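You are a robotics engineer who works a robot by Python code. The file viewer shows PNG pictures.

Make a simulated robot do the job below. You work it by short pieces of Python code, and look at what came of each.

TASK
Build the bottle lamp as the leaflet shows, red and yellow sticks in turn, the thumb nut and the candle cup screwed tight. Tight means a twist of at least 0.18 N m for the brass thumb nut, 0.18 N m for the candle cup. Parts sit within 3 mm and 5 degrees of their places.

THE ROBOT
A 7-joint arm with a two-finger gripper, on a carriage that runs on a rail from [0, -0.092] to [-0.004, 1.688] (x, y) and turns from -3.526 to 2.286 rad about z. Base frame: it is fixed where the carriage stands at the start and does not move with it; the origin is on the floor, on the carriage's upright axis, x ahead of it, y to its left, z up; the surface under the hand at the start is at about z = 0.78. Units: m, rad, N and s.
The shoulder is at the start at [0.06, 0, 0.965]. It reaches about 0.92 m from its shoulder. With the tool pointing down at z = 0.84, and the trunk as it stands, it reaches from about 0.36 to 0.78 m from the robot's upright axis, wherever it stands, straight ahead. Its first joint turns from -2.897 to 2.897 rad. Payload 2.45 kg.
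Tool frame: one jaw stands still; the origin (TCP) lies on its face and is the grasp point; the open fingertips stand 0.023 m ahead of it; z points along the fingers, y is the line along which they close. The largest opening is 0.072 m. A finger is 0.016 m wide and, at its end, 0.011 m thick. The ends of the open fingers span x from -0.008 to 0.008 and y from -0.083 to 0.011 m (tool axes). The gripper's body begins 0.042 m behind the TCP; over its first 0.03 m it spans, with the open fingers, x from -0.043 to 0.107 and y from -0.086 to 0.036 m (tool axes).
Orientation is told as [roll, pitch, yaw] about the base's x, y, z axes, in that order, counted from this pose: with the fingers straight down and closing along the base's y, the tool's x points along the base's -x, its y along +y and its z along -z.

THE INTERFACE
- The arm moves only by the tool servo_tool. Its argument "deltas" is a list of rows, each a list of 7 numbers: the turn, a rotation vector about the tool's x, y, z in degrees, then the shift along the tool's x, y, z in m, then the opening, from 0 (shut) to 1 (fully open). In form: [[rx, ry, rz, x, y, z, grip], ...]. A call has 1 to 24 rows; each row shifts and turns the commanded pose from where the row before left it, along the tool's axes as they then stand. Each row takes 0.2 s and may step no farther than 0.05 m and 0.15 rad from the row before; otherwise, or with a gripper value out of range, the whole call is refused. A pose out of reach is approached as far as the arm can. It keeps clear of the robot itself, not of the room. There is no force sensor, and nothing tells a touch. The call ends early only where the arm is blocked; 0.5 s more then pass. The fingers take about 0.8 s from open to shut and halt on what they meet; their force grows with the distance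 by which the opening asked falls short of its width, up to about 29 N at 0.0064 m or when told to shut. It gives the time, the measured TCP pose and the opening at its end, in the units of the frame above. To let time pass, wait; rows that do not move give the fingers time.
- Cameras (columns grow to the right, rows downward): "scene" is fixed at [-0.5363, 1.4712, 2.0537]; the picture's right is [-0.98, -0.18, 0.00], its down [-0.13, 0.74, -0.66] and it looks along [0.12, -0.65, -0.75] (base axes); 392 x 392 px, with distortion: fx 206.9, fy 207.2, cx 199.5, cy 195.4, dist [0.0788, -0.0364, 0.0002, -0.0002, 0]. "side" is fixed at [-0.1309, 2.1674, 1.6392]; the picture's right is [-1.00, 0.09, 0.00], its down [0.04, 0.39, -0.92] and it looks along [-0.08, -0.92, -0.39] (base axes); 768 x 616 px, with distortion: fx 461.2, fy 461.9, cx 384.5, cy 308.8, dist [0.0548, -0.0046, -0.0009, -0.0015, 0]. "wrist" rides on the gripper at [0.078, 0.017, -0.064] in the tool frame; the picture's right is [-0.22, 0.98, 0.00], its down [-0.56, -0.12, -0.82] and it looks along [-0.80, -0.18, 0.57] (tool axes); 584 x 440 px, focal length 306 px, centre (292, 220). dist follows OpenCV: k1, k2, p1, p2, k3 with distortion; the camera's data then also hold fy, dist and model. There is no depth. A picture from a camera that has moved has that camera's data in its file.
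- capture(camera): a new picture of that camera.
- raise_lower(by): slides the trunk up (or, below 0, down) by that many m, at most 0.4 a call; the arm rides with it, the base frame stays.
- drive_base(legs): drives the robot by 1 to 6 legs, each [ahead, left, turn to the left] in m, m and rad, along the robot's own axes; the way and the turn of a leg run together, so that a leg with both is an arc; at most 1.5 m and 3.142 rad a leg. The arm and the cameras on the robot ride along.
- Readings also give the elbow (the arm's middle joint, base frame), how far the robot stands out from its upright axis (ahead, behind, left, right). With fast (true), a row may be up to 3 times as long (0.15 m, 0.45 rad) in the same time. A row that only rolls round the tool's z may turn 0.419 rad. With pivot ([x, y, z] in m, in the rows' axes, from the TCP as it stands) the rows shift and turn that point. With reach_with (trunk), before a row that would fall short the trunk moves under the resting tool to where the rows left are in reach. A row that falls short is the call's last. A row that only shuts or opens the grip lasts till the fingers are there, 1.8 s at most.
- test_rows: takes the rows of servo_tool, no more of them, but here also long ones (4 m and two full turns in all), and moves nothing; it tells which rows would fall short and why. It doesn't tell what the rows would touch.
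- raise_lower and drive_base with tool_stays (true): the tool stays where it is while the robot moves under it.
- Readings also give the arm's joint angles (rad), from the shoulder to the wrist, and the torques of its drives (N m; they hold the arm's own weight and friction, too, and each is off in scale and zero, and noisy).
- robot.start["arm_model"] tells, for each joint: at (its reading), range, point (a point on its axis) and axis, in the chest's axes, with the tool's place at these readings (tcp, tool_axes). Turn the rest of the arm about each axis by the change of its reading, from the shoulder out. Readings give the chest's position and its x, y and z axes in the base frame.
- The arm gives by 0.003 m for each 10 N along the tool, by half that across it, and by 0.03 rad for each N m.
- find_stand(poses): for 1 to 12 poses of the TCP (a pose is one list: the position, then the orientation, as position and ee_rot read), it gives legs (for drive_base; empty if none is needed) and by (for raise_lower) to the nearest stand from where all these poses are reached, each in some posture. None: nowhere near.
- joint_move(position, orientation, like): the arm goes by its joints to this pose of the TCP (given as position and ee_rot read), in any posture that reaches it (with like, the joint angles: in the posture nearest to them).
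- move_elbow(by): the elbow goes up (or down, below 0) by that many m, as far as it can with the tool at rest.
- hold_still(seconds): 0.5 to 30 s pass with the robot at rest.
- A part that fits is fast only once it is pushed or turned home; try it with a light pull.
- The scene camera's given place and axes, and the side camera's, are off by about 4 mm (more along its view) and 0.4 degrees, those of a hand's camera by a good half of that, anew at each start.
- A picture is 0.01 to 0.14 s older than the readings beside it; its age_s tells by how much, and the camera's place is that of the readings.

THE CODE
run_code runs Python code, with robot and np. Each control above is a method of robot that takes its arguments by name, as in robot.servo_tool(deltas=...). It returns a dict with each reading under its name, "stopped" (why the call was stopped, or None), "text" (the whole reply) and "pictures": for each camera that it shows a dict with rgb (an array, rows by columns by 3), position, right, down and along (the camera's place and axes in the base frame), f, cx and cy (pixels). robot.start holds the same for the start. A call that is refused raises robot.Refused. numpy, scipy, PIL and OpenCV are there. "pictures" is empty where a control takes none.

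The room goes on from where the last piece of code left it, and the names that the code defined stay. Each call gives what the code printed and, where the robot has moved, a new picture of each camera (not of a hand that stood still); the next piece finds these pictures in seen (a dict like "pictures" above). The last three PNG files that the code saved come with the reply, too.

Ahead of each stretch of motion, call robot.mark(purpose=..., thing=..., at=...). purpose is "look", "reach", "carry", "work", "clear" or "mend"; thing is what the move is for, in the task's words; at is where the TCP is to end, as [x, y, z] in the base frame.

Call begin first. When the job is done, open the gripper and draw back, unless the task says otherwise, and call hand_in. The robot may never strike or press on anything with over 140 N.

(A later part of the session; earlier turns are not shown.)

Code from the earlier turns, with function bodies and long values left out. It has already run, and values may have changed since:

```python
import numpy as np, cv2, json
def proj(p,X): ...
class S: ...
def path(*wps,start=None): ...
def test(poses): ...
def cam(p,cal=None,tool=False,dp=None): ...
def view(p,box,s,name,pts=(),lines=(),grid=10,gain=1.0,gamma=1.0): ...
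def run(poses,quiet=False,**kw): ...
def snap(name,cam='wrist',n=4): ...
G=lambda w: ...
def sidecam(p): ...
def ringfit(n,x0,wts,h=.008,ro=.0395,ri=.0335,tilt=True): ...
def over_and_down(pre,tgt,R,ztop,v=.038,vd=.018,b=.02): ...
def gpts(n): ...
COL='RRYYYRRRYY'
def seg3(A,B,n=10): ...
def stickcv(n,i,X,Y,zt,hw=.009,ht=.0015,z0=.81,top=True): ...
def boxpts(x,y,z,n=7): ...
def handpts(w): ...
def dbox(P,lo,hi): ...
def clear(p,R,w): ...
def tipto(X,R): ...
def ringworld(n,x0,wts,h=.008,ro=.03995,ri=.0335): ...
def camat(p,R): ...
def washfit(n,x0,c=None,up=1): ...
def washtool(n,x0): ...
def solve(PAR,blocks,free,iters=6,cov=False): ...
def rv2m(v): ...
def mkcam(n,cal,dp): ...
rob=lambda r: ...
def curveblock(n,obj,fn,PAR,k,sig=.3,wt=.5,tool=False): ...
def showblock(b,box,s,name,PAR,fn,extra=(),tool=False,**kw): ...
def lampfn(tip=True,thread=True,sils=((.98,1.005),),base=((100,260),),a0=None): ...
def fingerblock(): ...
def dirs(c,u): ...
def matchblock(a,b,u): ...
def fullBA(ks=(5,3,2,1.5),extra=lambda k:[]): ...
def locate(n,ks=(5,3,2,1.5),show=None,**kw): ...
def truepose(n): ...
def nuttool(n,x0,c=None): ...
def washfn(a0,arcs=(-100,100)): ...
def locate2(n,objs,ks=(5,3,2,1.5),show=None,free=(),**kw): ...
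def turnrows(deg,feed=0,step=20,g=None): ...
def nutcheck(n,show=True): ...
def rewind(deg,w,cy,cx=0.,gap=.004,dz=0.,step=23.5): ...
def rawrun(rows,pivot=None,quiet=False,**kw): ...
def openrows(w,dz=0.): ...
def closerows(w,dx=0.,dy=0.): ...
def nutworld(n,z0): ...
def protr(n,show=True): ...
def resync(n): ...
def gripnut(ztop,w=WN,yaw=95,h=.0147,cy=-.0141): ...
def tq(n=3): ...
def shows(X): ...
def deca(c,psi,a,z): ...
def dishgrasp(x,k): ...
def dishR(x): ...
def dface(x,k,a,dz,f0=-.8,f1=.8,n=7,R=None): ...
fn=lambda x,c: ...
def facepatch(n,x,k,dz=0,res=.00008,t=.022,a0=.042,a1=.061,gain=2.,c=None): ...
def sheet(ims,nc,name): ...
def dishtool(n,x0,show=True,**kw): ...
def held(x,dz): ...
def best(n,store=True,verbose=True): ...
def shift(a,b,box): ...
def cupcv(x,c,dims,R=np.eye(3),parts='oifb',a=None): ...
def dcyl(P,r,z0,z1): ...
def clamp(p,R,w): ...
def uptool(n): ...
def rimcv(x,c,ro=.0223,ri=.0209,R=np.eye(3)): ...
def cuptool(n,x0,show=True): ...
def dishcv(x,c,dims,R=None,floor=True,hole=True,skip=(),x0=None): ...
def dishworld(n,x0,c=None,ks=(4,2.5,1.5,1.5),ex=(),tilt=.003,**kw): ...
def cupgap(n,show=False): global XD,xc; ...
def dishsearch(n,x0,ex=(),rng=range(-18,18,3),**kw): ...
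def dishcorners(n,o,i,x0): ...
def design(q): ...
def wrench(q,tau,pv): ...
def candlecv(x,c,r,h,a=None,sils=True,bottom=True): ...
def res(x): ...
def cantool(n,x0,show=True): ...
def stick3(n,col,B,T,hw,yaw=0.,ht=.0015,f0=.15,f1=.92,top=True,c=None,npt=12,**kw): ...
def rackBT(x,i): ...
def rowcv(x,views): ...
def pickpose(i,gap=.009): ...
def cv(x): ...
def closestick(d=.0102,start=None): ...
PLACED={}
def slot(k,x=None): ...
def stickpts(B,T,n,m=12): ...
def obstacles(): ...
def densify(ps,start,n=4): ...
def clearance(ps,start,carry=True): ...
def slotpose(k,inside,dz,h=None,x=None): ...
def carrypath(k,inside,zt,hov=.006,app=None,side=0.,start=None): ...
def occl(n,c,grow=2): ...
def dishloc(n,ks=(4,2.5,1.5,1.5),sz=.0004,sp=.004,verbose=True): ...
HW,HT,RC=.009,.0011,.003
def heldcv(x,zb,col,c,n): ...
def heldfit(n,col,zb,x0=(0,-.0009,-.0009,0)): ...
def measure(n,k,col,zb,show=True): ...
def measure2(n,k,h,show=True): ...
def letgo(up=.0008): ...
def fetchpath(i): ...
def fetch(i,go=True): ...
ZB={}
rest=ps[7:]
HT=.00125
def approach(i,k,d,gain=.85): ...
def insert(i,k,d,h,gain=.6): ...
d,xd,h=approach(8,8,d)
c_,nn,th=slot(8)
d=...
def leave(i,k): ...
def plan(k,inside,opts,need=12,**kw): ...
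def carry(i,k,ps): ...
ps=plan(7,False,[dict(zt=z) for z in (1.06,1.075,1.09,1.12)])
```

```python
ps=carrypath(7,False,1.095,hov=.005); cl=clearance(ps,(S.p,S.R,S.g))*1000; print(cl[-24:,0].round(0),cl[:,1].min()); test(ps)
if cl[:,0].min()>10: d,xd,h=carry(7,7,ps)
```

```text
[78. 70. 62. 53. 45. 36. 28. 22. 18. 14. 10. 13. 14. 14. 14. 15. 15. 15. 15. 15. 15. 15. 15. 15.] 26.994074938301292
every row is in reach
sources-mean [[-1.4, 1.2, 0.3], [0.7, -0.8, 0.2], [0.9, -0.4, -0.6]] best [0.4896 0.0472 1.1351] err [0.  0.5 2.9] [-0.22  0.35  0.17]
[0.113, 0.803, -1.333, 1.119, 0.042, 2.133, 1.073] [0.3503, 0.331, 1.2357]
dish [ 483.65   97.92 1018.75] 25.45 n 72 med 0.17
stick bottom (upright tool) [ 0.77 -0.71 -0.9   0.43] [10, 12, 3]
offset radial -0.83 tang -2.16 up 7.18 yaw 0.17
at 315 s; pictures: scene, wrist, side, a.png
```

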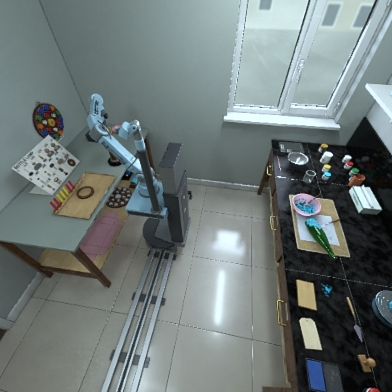

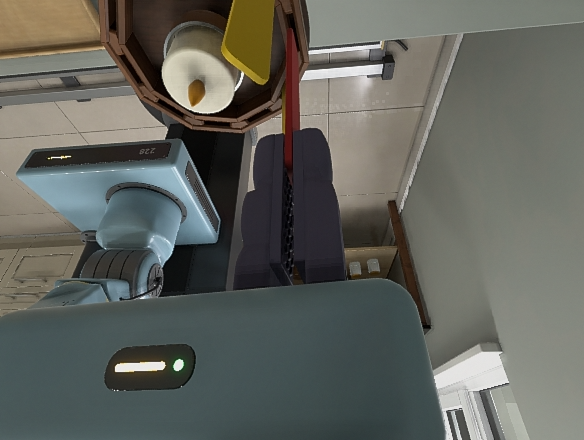

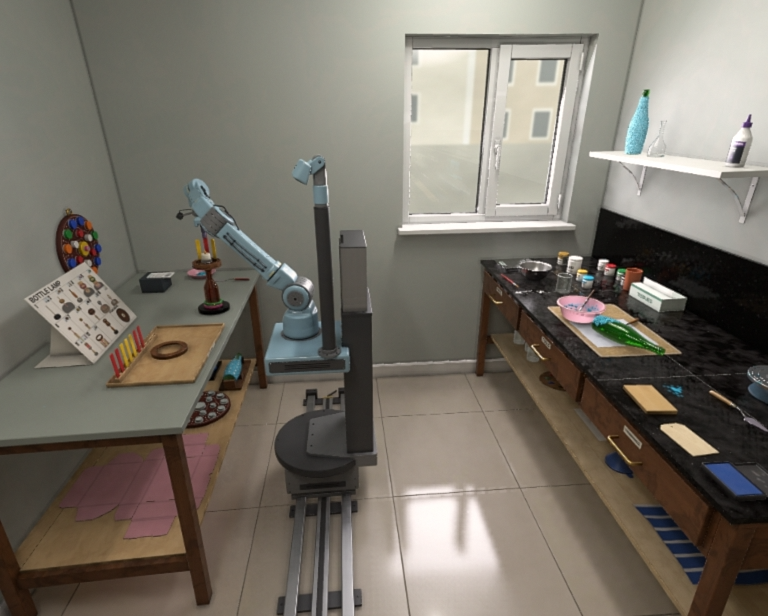

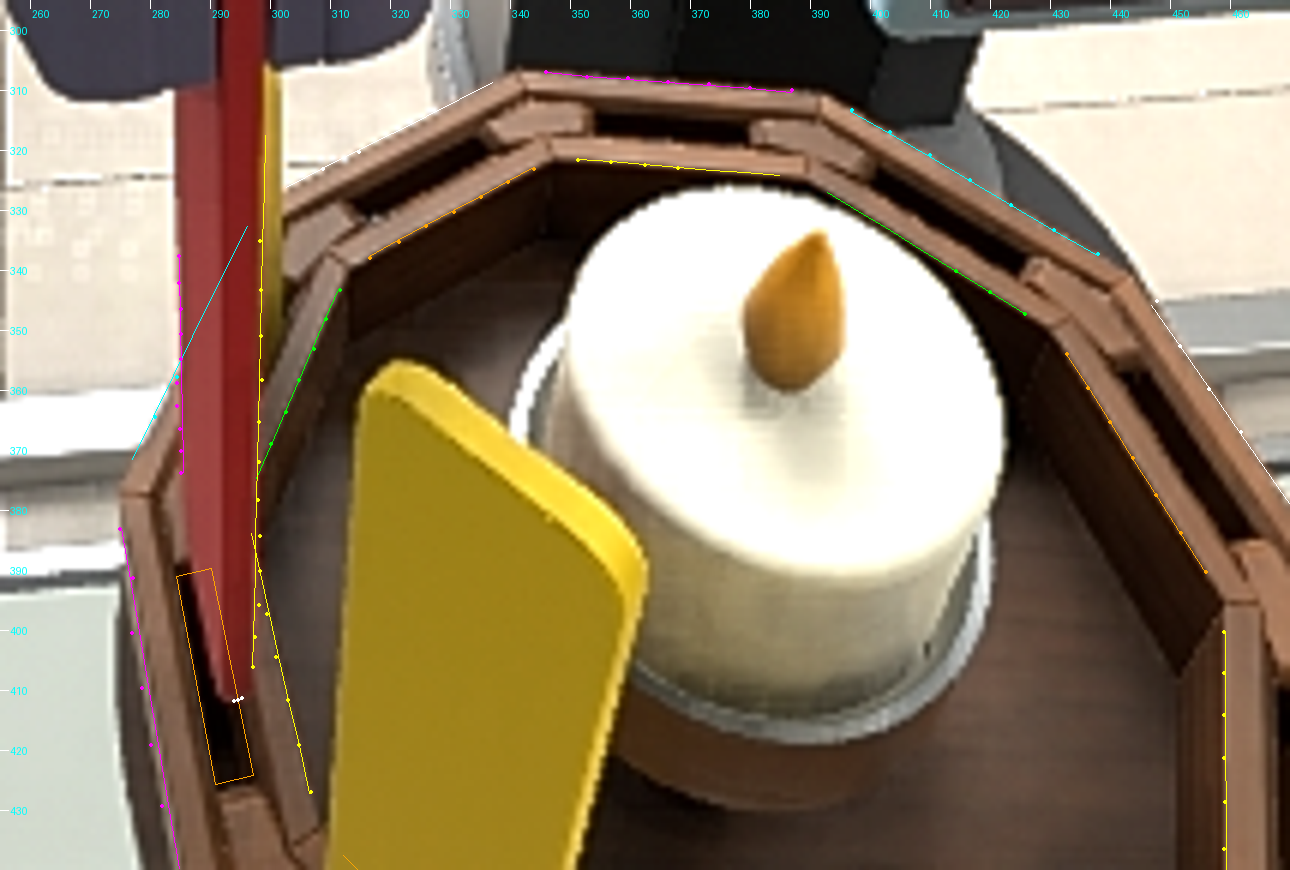

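```python
def finish(i,k,d):
    c_,nn,th=slot(k); tt=np.array([-nn[1],nn[0],0])
    d,xd,h=approach(i,k,d)
    if abs(d@nn)>.0014 or abs(d@tt)>.002: print('not aligned'); return False,d,h
    d,xd=insert(i,k,d,h)
    if not (-.0185<d[2]<-.0148): print('depth?'); return False,d,h
    leave(i,k); return True,d,h
ok,d,h=finish(7,7,d)
if ok:
    r=fetch(6); ps=plan(5,True,[dict(zt=z) for z in (1.045,1.06,1.075,1.09,1.12)],need=13)
```

```text
sources-mean [[-0.8, 0.5, -0.1], [0.3, -0.5, 0.4], [0.7, -0.0, -0.4]] best [0.4922 0.0475 1.1302] err [0.7 1.2 3.7] [-0.23  0.39  0.19]
dish [ 484.19   97.77 1019.44] 25.48 n 70 med 0.11
stick bottom (upright tool) [ 0.79 -0.66 -0.92  0.11] [10, 13, 3]
offset radial -0.91 tang -0.18 up 1.61 yaw 0.16
sources-mean [[-1.3, 1.4, -0.1], [0.8, -1.0, -0.0], [0.7, -0.5, 0.1]] best [0.4919 0.0467 1.1106] err [0.2 0.9 4.1] [-0.24  0.2   0.17]
J2 -22.04 -> -19.72 w 0.003
dish [ 484.11   98.04 1018.09] 25.52 n 64 med 0.11
offset radial 0.21 tang -0.24 up -16.63 (by pose -15.74)
sources-mean [[-1.1, 0.3, 0.2], [0.7, -0.0, -0.4], [0.5, -0.4, 0.3]] best [0.4935 0.0399 1.1092] err [0.9 1.6 1.9] [-0.17  0.17  0.19]
dish [ 484.3    98.55 1018.38] 25.54 n 53 med 0.11
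18 [[9, 10, 25, 41, 76, 113, 132, 161, 197, 199, 159, 118, 79, 39, 24, 21, 20, 20], [29, 43, 56, 63, 81, 106, 131, 154, 179, 212, 246, 279, 314, 347, 365, 365, 365, 365], [73, 94, 110, 111, 106, 105, 112, 133, 160, 183, 212, 242, 276, 309, 326, 326, 326, 326]]
arrival err [-0.1 -0.9  0.1]
t 323.4 stop None p [0.645  0.4996 0.8949] rpy [ -0.1   -0.13 -89.57] w 0.0029 | err [ 1.  -0.8 -1.1] [-0.13  0.1   0.03] | vs accumulated [ 1.  -0.8 -1.1] [-0.13  0.1   0.03]
   q [-0.688, 0.984, -0.998, 1.426, 0.447, 1.414, 0.742] tau [0.83, -24.2, -6.34, -5.73, -0.13, 0.06, -0.06] chest z 0.9641
sources-mean [[0.1, -0.1, -0.0], [-0.5, -0.2, -0.4], [0.5, 0.3, 0.5]] best [0.6448 0.4997 0.895 ] err [ 0.9 -0.7 -1. ] [-0.1   0.06  0.02]
zb 0.10925715510437739 x off [ 0.6061 -0.7449 -1.0428]
{'zt': 1.045} 17 [15.  7. 27.]
{'zt': 1.06} 18 [15. 13. 42.]
{'zt': 1.075} 18 [15. 22. 56.]
at 323 s; pictures: scene, wrist, side, a.png, c.png, b.png
```

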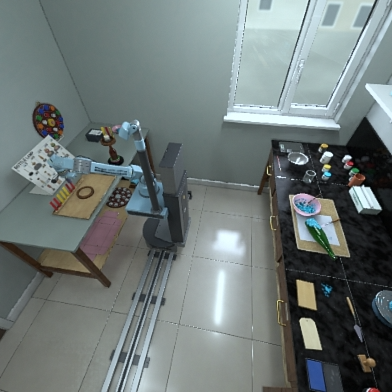

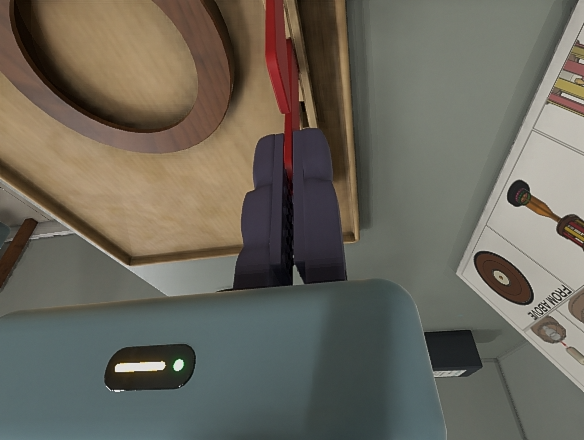

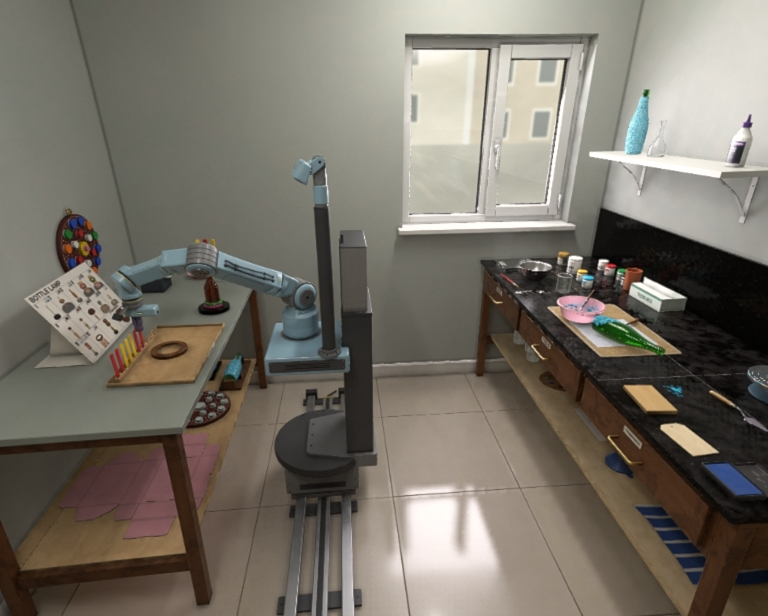

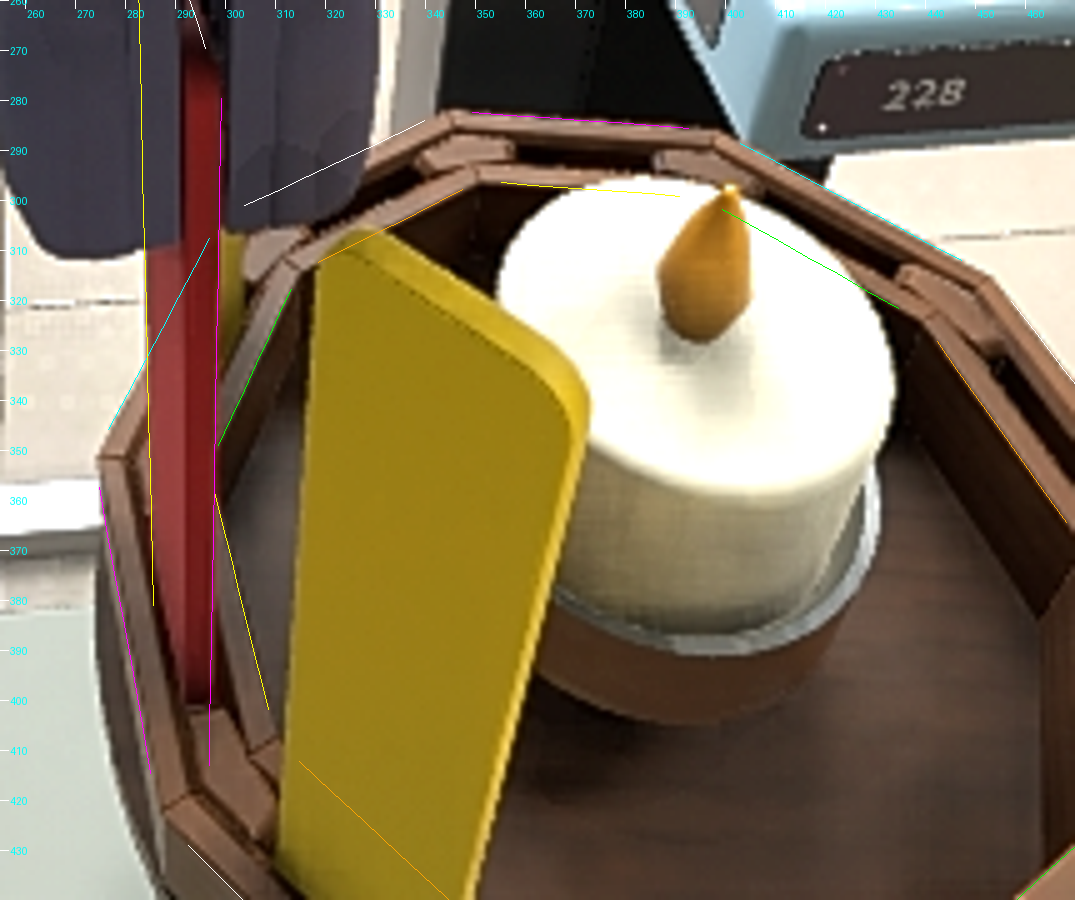

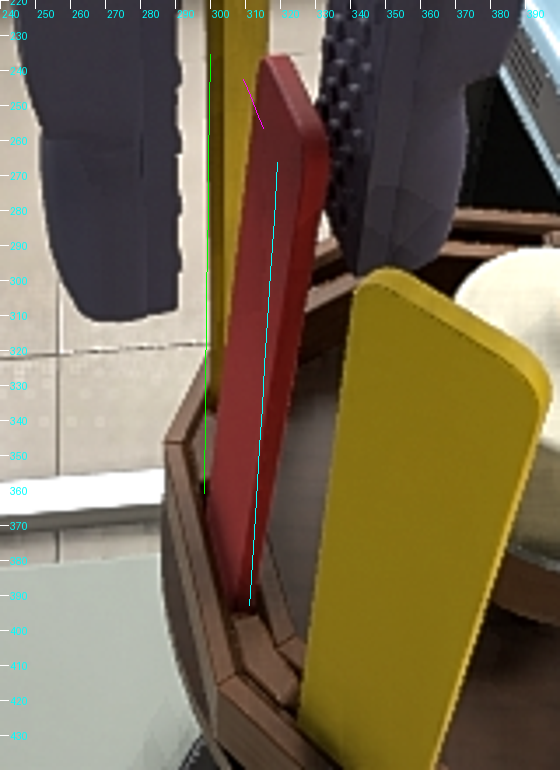

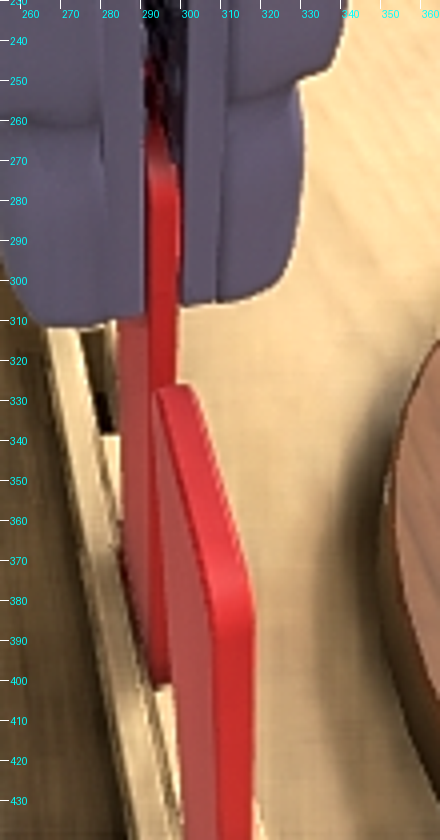

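```python
def letgo(up=.0012):
    p=S.p+[0,0,up]
    return path(dict(p=p,g=G(.004),n=1),dict(n=2),dict(p=p+S.R@[0,.002,0],g=G(.010),n=1),dict(p=p+S.R@[0,.0075,0],g=G(.018),n=1))
d,xd,h=carry(6,5,ps)
```

```text
sources-mean [[-0.3, 0.3, -0.7], [0.3, -0.5, 0.5], [0.0, 0.3, 0.2]] best [0.4381 0.0762 1.1338] err [ 1.1 -0.6  1.6] [-0.03  0.35 -0.38]
[0.098, 0.483, -0.963, 1.393, -0.159, 1.77, -0.461] [0.2643, 0.3513, 1.3139]
dish [ 482.06   99.34 1018.27] 25.51 n 56 med 0.11
stick bottom (upright tool) [ 0.27 -0.8  -0.75 -0.38] [10, 14, 3]
offset radial -0.43 tang 1.93 up 6.25 yaw -0.44
at 327 s; pictures: scene, wrist, side, a.png
```

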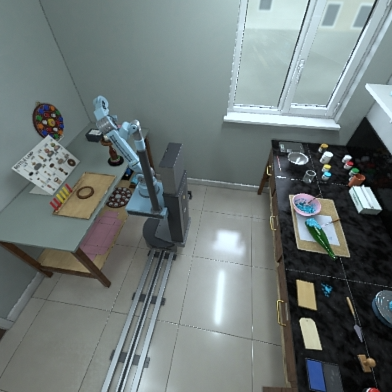

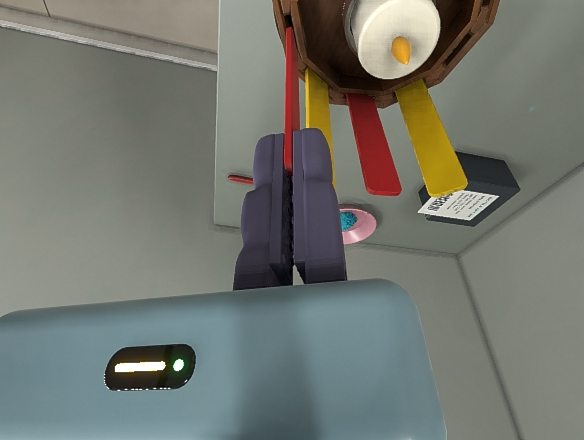

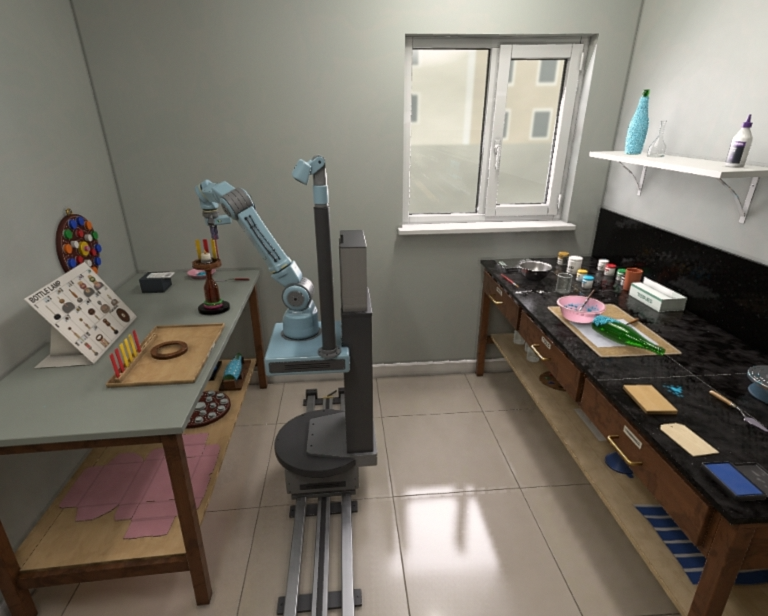

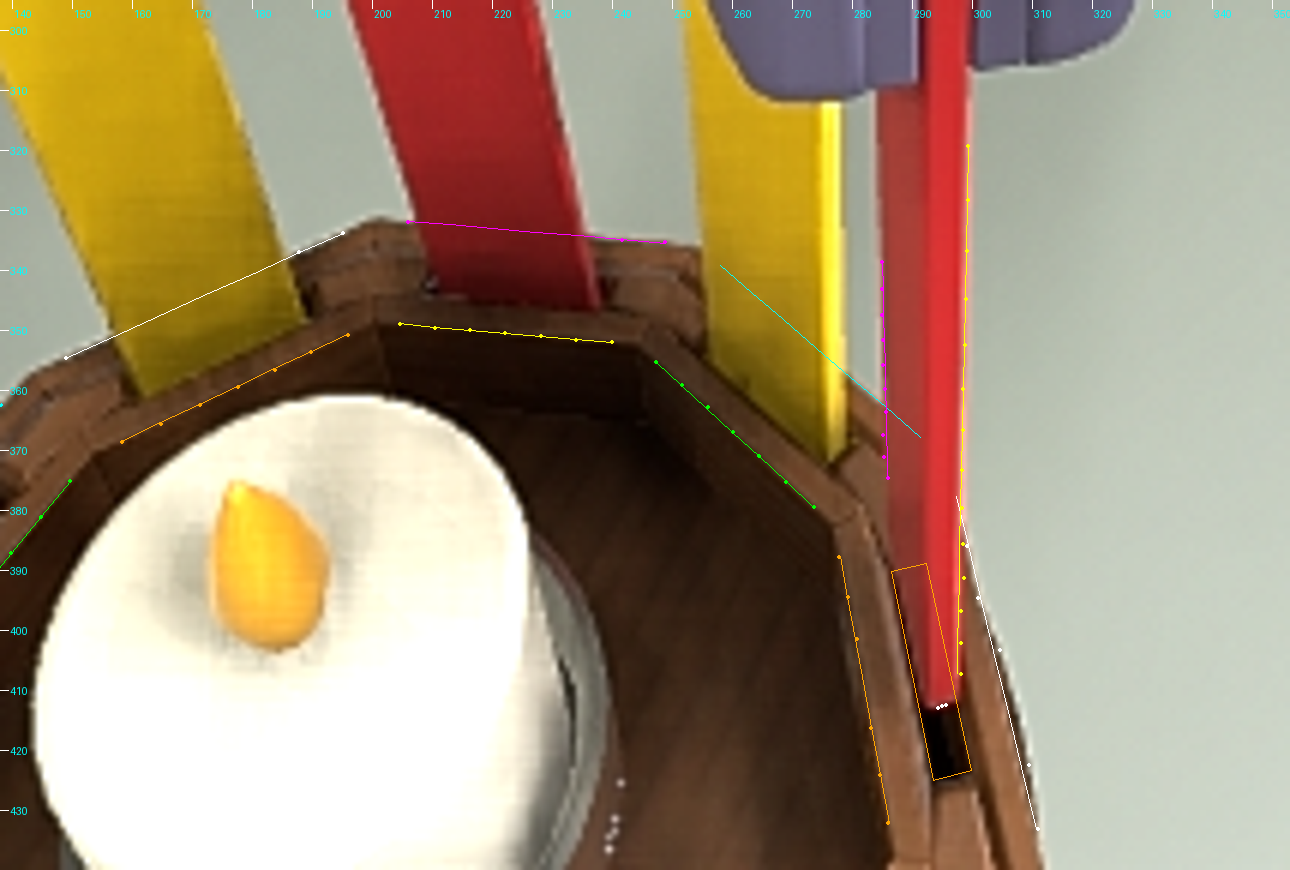

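```python
ok,d,h=finish(6,5,d)
if ok:
    r=fetch(5); ps=plan(9,False,[dict(zt=z) for z in (1.04,1.055,1.075,1.09,1.12)],need=13)
    if ps and .002<r['gripper_width']<.004: d,xd,h=carry(5,9,ps)
```

```text
sources-mean [[-0.3, -0.2, -0.1], [0.2, -0.6, 0.2], [0.1, 1.0, -0.2]] best [0.4375 0.0774 1.13  ] err [ 1.5 -0.7  2.5] [-0.04  0.26 -0.3 ]
dish [ 482.94   99.25 1018.97] 25.47 n 55 med 0.11
stick bottom (upright tool) [ 0.29 -0.8  -0.78 -0.33] [10, 14, 3]
offset radial 0.21 tang 0.30 up 1.76 yaw -0.31
sources-mean [[0.1, -1.0, 0.2], [-0.1, 0.7, -0.2], [0.1, 0.4, -0.1]] best [0.436  0.0784 1.1105] err [0.  0.1 3.2] [-0.29  0.04 -0.31]
J2 -17.28 -> -14.55 w 0.0029
dish [ 482.73   98.98 1018.15] 25.48 n 59 med 0.11
offset radial 0.60 tang -0.79 up -16.90 (by pose -15.95)
sources-mean [[-0.9, -1.1, 0.6], [0.7, 0.5, -0.5], [0.2, 0.7, -0.1]] best [0.4428 0.0818 1.1098] err [0.  0.2 1.3] [0.03 0.01 0.1 ]
dish [ 483.01   99.19 1018.16] 25.41 n 61 med 0.1
19 [[8, 11, 27, 55, 92, 116, 138, 168, 203, 219, 185, 147, 110, 76, 38, 24, 21, 20, 20], [30, 45, 58, 70, 87, 107, 130, 158, 180, 208, 240, 274, 310, 348, 382, 399, 399, 399, 399], [74, 95, 111, 111, 106, 105, 111, 130, 158, 181, 208, 239, 273, 309, 343, 360, 360, 360, 360]]
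arrival err [ 1.  -1.1 -2. ]
t 336.9 stop None p [0.6425 0.5344 0.8946] rpy [ -0.15  -0.2  -89.67] w 0.003 | err [-0.6 -1.9 -1.4] [-0.2   0.15 -0.07] | vs accumulated [-0.6 -1.9 -1.4] [-0.2   0.15 -0.07]
   q [-0.74, 1.002, -1.009, 1.396, 0.447, 1.442, 0.796] tau [0.45, -24.68, -6.3, -5.55, -0.11, 0.17, -0.05] chest z 0.9644
sources-mean [[-1.5, -0.1, -0.6], [1.4, -0.5, 0.5], [0.2, 0.7, 0.0]] best [0.644  0.5345 0.8952] err [ 0.9 -1.8 -0.8] [-0.17  0.19 -0.03]
zb 0.10947846020755281 x off [ 0.0414 -1.7746 -0.8215]
{'zt': 1.04} 17 [15. 28. 25.]
sources-mean [[-0.3, -0.1, 0.5], [0.1, -0.3, -0.7], [0.3, 0.4, 0.2]] best [0.5353 0.091  1.1326] err [1.1 2.  0.4] [ 0.03  0.24 -0.13]
[0.112, 0.702, -1.004, 1.068, -0.093, 2.009, 0.145] [0.3296, 0.342, 1.2616]
dish [ 483.35   98.47 1018.18] 25.45 n 58 med 0.09
stick bottom (upright tool) [-0.89 -0.65 -0.76 -2.75] [10, 14, 3]
offset radial -0.20 tang 3.02 up 4.94 yaw -0.12
at 341 s; pictures: scene, wrist, side, c.png, b.png, a.png
```

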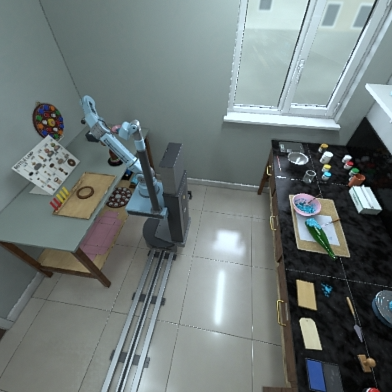

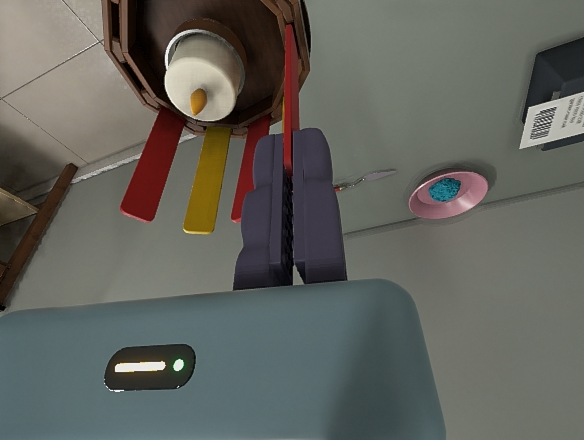

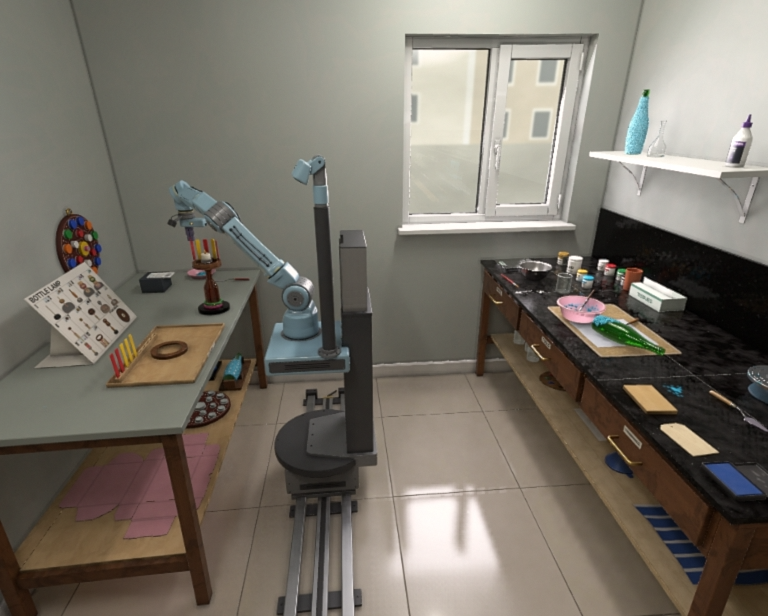

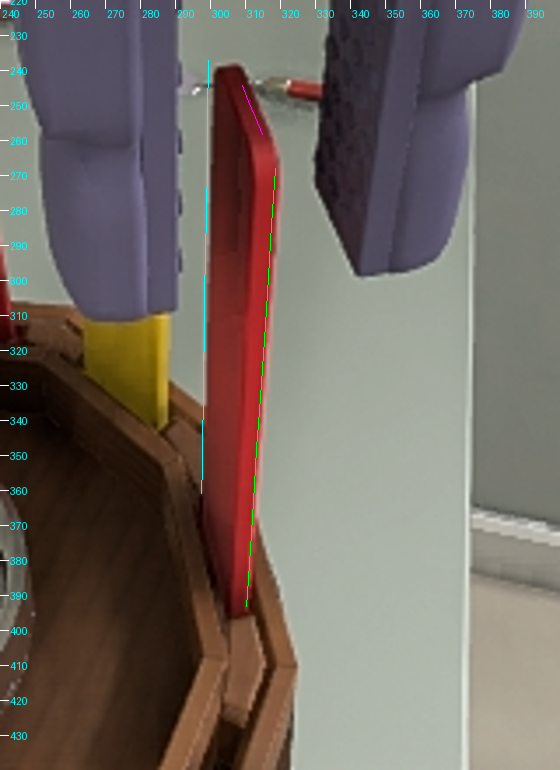

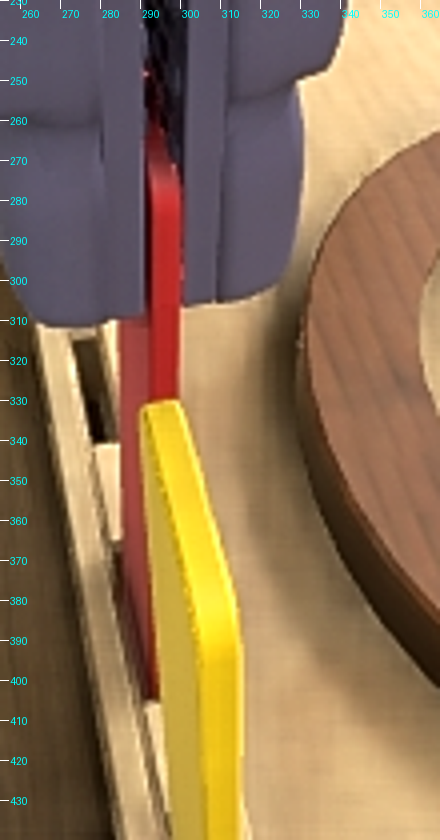

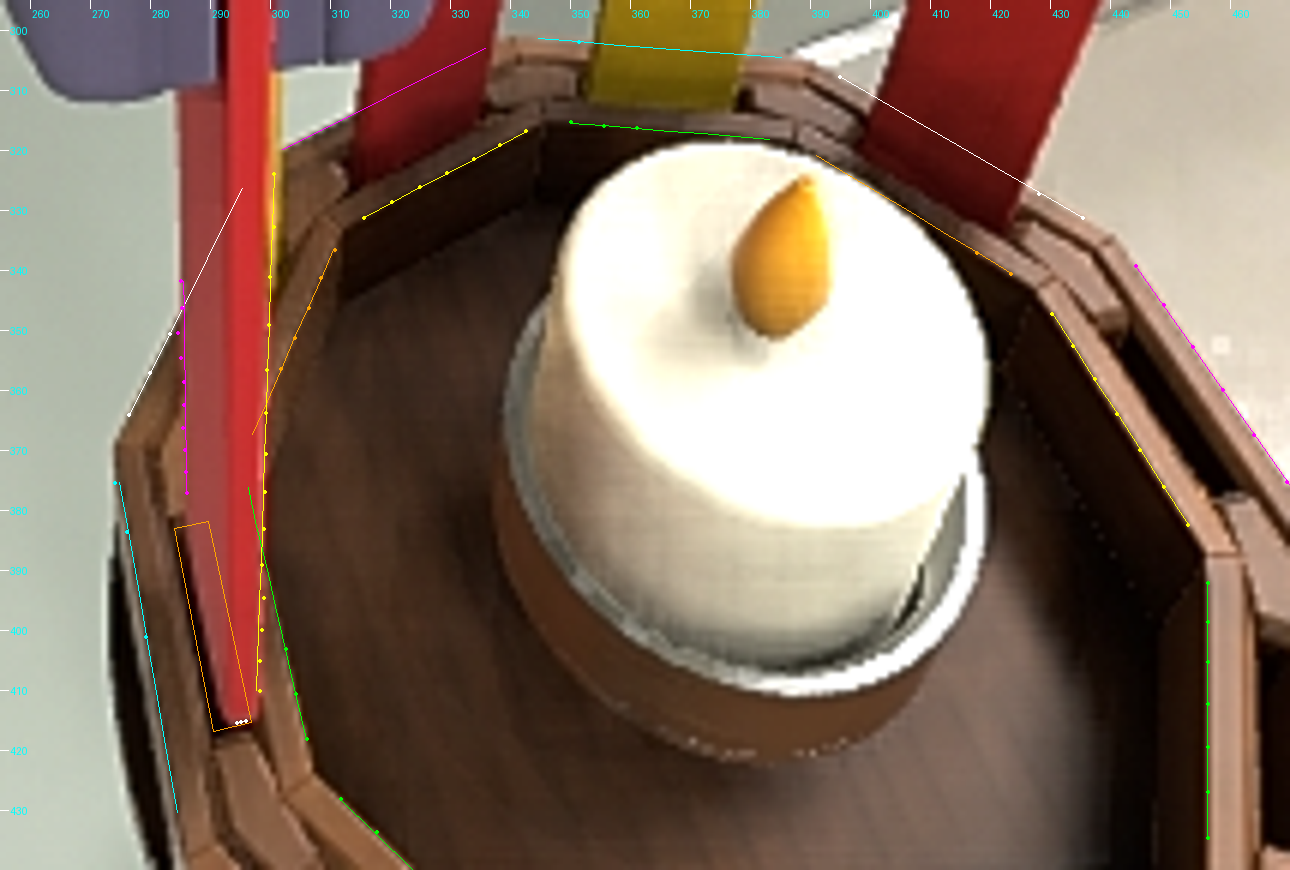

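```python
ok,d,h=finish(5,9,d)
if ok:
    r=fetch(4); ps=plan(4,True,[dict(zt=z) for z in (1.04,1.055,1.075,1.09,1.12)],need=13)
    if ps and .002<r['gripper_width']<.004: d,xd,h=carry(4,4,ps)
```

```text
sources-mean [[-0.8, -0.9, 0.3], [0.5, 0.8, -0.7], [0.4, 0.1, 0.5]] best [0.5355 0.0878 1.1285] err [ 1.6  1.3 -0.3] [ 0.08  0.25 -0.19]
dish [ 483.87   99.1  1017.53] 25.46 n 62 med 0.1
stick bottom (upright tool) [-1.01 -0.67 -0.78 -1.99] [10, 14, 3]
offset radial 0.19 tang -0.61 up 1.45 yaw -0.20
sources-mean [[-1.3, -0.2, -0.6], [0.4, 0.0, 0.2], [1.1, 0.2, 0.4]] best [0.5346 0.0872 1.1107] err [0.7 0.3 1.7] [-0.12 -0.   -0.12]
J2 -21.85 -> -20.64 w 0.003
dish [ 483.3    98.53 1017.79] 25.43 n 60 med 0.1
offset radial 0.38 tang -1.00 up -16.61 (by pose -16.02)
sources-mean [[-1.2, -0.3, 0.2], [0.7, -0.0, -0.1], [0.6, 0.4, -0.2]] best [0.542  0.0853 1.1094] err [ 0.7 -0.1 -0.7] [-0.21  0.09 -0.16]
dish [ 483.42   98.41 1017.86] 25.45 n 54 med 0.1
18 [[8, 15, 35, 67, 103, 123, 153, 188, 227, 196, 160, 118, 80, 40, 24, 21, 20, 20], [30, 48, 68, 91, 116, 143, 172, 198, 229, 264, 300, 338, 376, 413, 432, 432, 432, 432], [76, 97, 113, 110, 111, 123, 146, 177, 201, 231, 264, 300, 338, 374, 394, 394, 394, 394]]
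arrival err [ 0.8 -1.  -1.5]
t 349.6 stop None p [0.6435 0.5701 0.8953] rpy [ -0.05  -0.04 -89.83] w 0.0028 | err [ 0.5 -1.9 -0.7] [-0.04  0.05 -0.23] | vs accumulated [ 0.5 -1.9 -0.7] [-0.04  0.05 -0.23]
   q [-0.787, 1.031, -1.028, 1.351, 0.457, 1.478, 0.848] tau [0.83, -25.39, -6.61, -5.1, -0.13, 0.12, -0.06] chest z 0.9659
sources-mean [[-1.1, -0.4, 0.5], [0.7, 0.4, 0.1], [0.4, 0.0, -0.7]] best [0.6446 0.5705 0.8948] err [ 1.6 -1.5 -1.2] [-0.08  0.07 -0.25]
zb 0.10910550096791438 x off [ 0.8415 -1.5467 -1.1945]
{'zt': 1.04} 18 [15. 28. 23.]
sources-mean [[-1.1, 0.4, 0.1], [0.3, -0.3, -0.3], [1.1, -0.1, 0.2]] best [0.4338 0.1085 1.1331] err [0.8 0.6 0.9] [-0.06  0.26 -0.13]
[-0.096, 0.49, -1.166, 1.485, -0.098, 1.761, 0.138] [0.2686, 0.3881, 1.3158]
dish [ 482.5    99.12 1018.23] 25.46 n 50 med 0.11
stick bottom (upright tool) [-0.97 -0.72 -0.78 -1.33] [10, 14, 3]
offset radial -0.72 tang -1.09 up 5.78 yaw -0.14
at 354 s; pictures: scene, wrist, side, c.png, b.png, a.png
```

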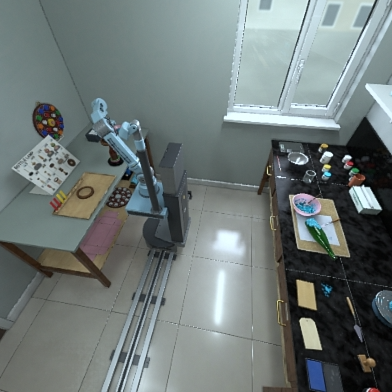

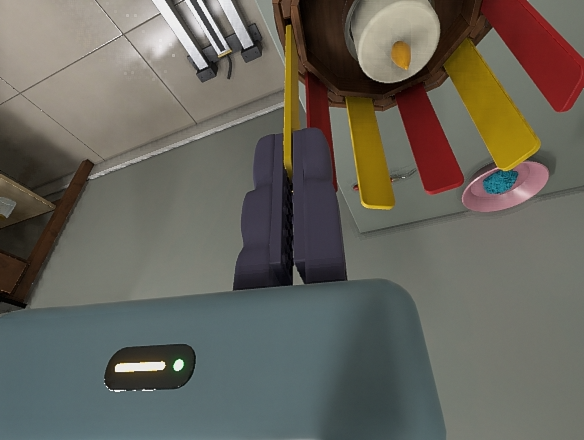

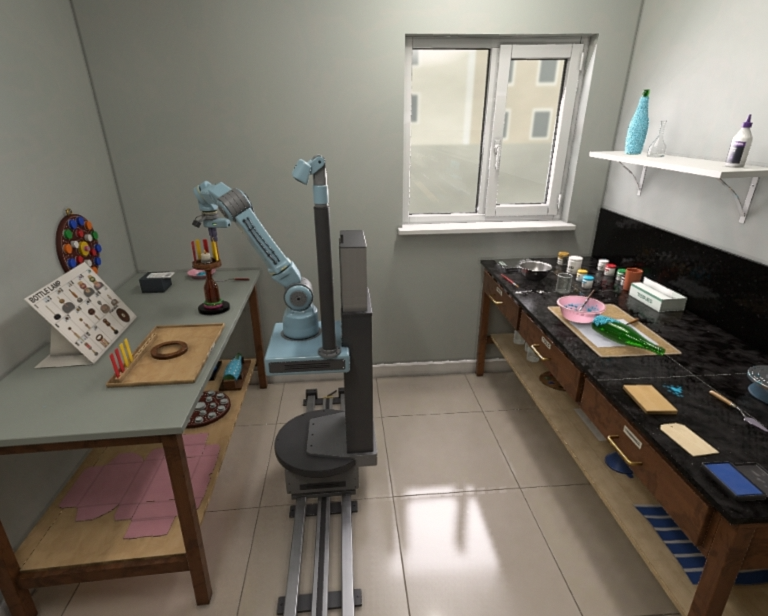

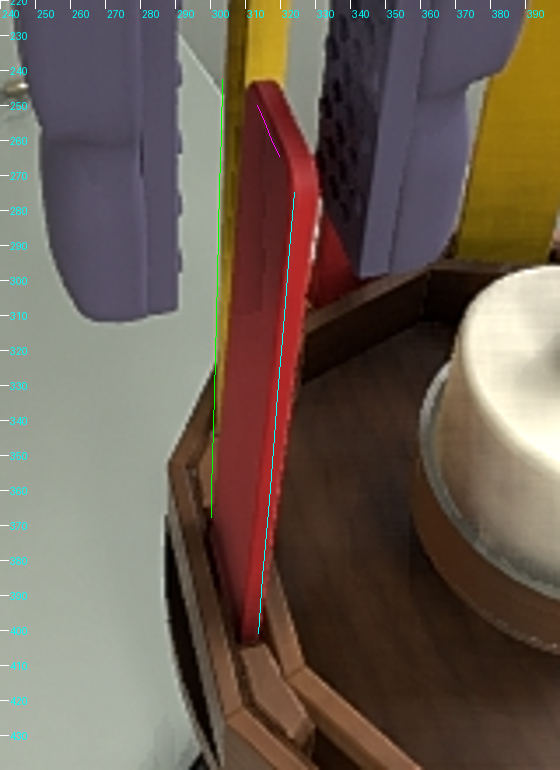

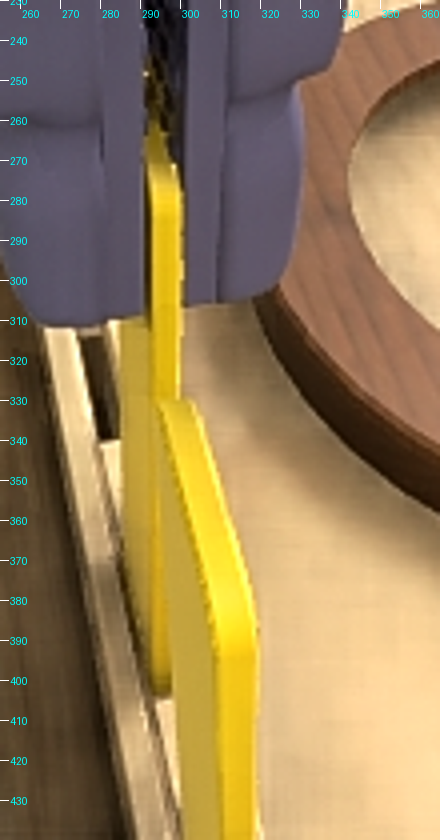

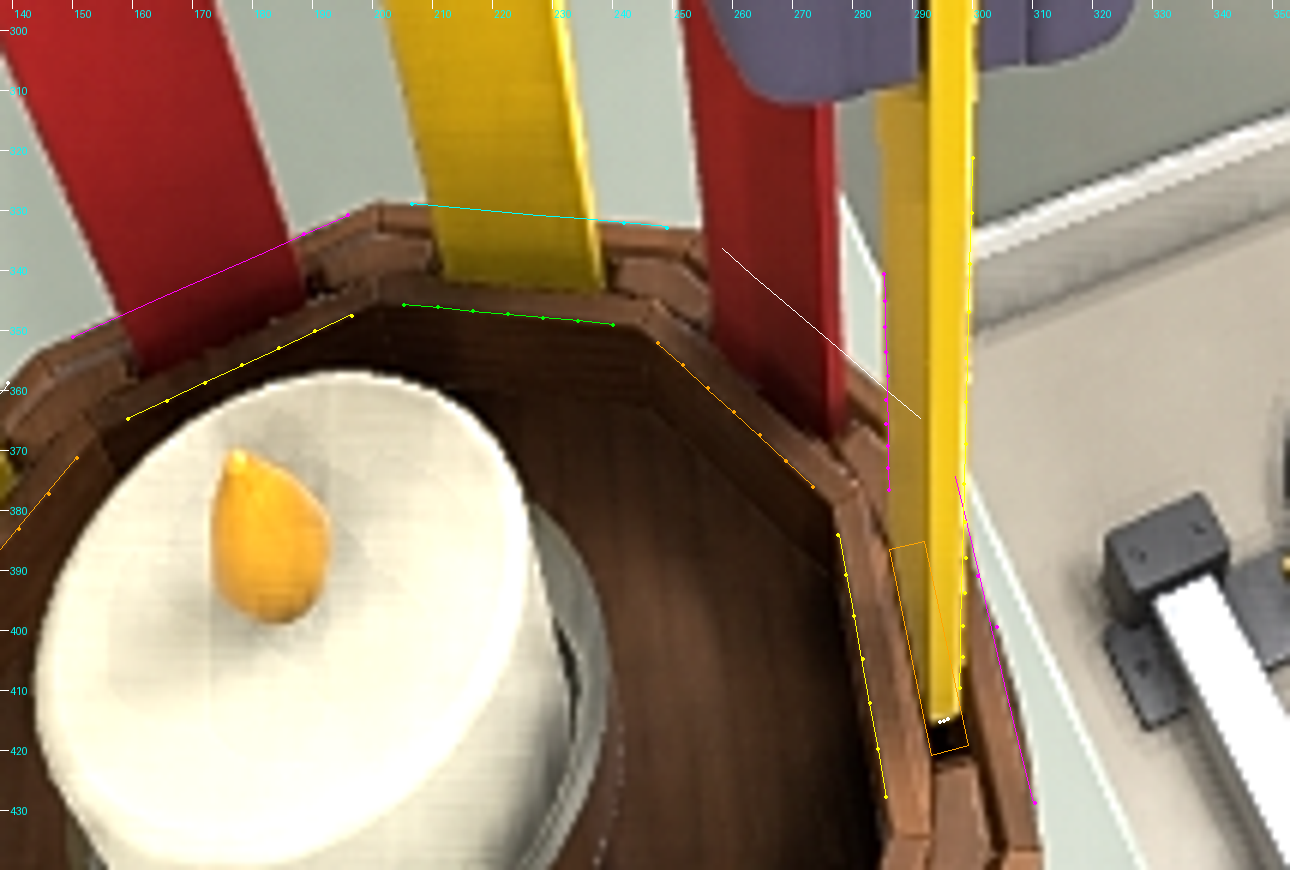

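```python
ok,d,h=finish(4,4,d)
if ok:
    r=fetch(3); ps=plan(0,False,[dict(zt=z) for z in (1.04,1.055,1.075,1.09,1.12)],need=13)
    if ps and .002<r['gripper_width']<.004: d,xd,h=carry(3,0,ps)
```

```text
sources-mean [[-1.3, -0.6, 0.5], [0.8, 1.0, -0.2], [0.6, -0.5, -0.4]] best [0.4334 0.1075 1.1285] err [1.2 0.4 0.6] [-0.02  0.26 -0.13]
dish [ 482.92   99.6  1017.9 ] 25.46 n 47 med 0.1
stick bottom (upright tool) [-0.92 -0.72 -0.78 -1.3 ] [10, 14, 3]
offset radial -0.16 tang 0.54 up 1.48 yaw -0.13
sources-mean [[-1.0, 0.8, 0.2], [0.6, -0.5, 0.3], [0.5, -0.3, -0.7]] best [0.4331 0.1084 1.1111] err [1. 1. 3.] [-0.09  0.29 -0.16]
J2 -15.43 -> -14.22 w 0.0028
dish [ 483.01   99.64 1017.89] 25.47 n 49 med 0.11
offset radial 0.39 tang -0.19 up -15.91 (by pose -15.22)
sources-mean [[-1.4, -0.7, 0.2], [1.0, -0.1, -0.0], [0.5, 1.0, -0.2]] best [0.4393 0.106  1.1102] err [-0.2 -0.   1. ] [-0.13  0.19 -0.2 ]
dish [ 483.26   98.81 1017.44] 25.45 n 51 med 0.11
19 [[8, 14, 34, 67, 104, 127, 157, 192, 230, 221, 190, 155, 115, 78, 39, 24, 21, 20, 20], [31, 48, 66, 89, 117, 144, 170, 195, 225, 259, 295, 332, 370, 410, 446, 466, 466, 466, 466], [75, 96, 112, 111, 114, 125, 147, 176, 199, 227, 260, 295, 333, 371, 408, 428, 428, 428, 428]]
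arrival err [ 0.2 -0.5  0.2]
t 363.3 stop None p [0.6433 0.608  0.8951] rpy [ -0.26  -0.17 -89.71] w 0.0029 | err [ 0.3  0.2 -0.9] [-0.17  0.26 -0.11] | vs accumulated [ 0.3  0.2 -0.9] [-0.17  0.26 -0.11]
   q [-0.822, 1.049, -1.021, 1.292, 0.442, 1.51, 0.916] tau [0.95, -25.85, -6.24, -5.24, -0.08, 0.21, 0.0] chest z 0.9656
sources-mean [[-1.3, 0.1, 0.2], [1.3, -0.0, -0.1], [-0.0, -0.1, -0.1]] best [0.6446 0.6079 0.8949] err [ 1.6  0.1 -1.1] [-0.17  0.24 -0.08]
zb 0.10920977757900374 x off [ 1.1224  0.078  -1.0902]
{'zt': 1.04} 18 [15. 29. 33.]
sources-mean [[-0.3, -0.1, 0.0], [0.2, -0.3, -0.3], [0.0, 0.5, 0.3]] best [0.5323 0.1211 1.1334] err [2.2 0.  1.2] [-0.2   0.2  -0.22]
[0.066, 0.607, -0.885, 1.169, -0.155, 1.895, -0.337] [0.3069, 0.3595, 1.285]
dish [ 483.56   98.65 1017.75] 25.42 n 56 med 0.1
stick bottom (upright tool) [-0.35 -0.61 -0.76 -1.16] [10, 14, 3]
offset radial 1.01 tang -0.46 up 6.39 yaw -0.19
at 367 s; pictures: scene, wrist, side, c.png, b.png, a.png
```

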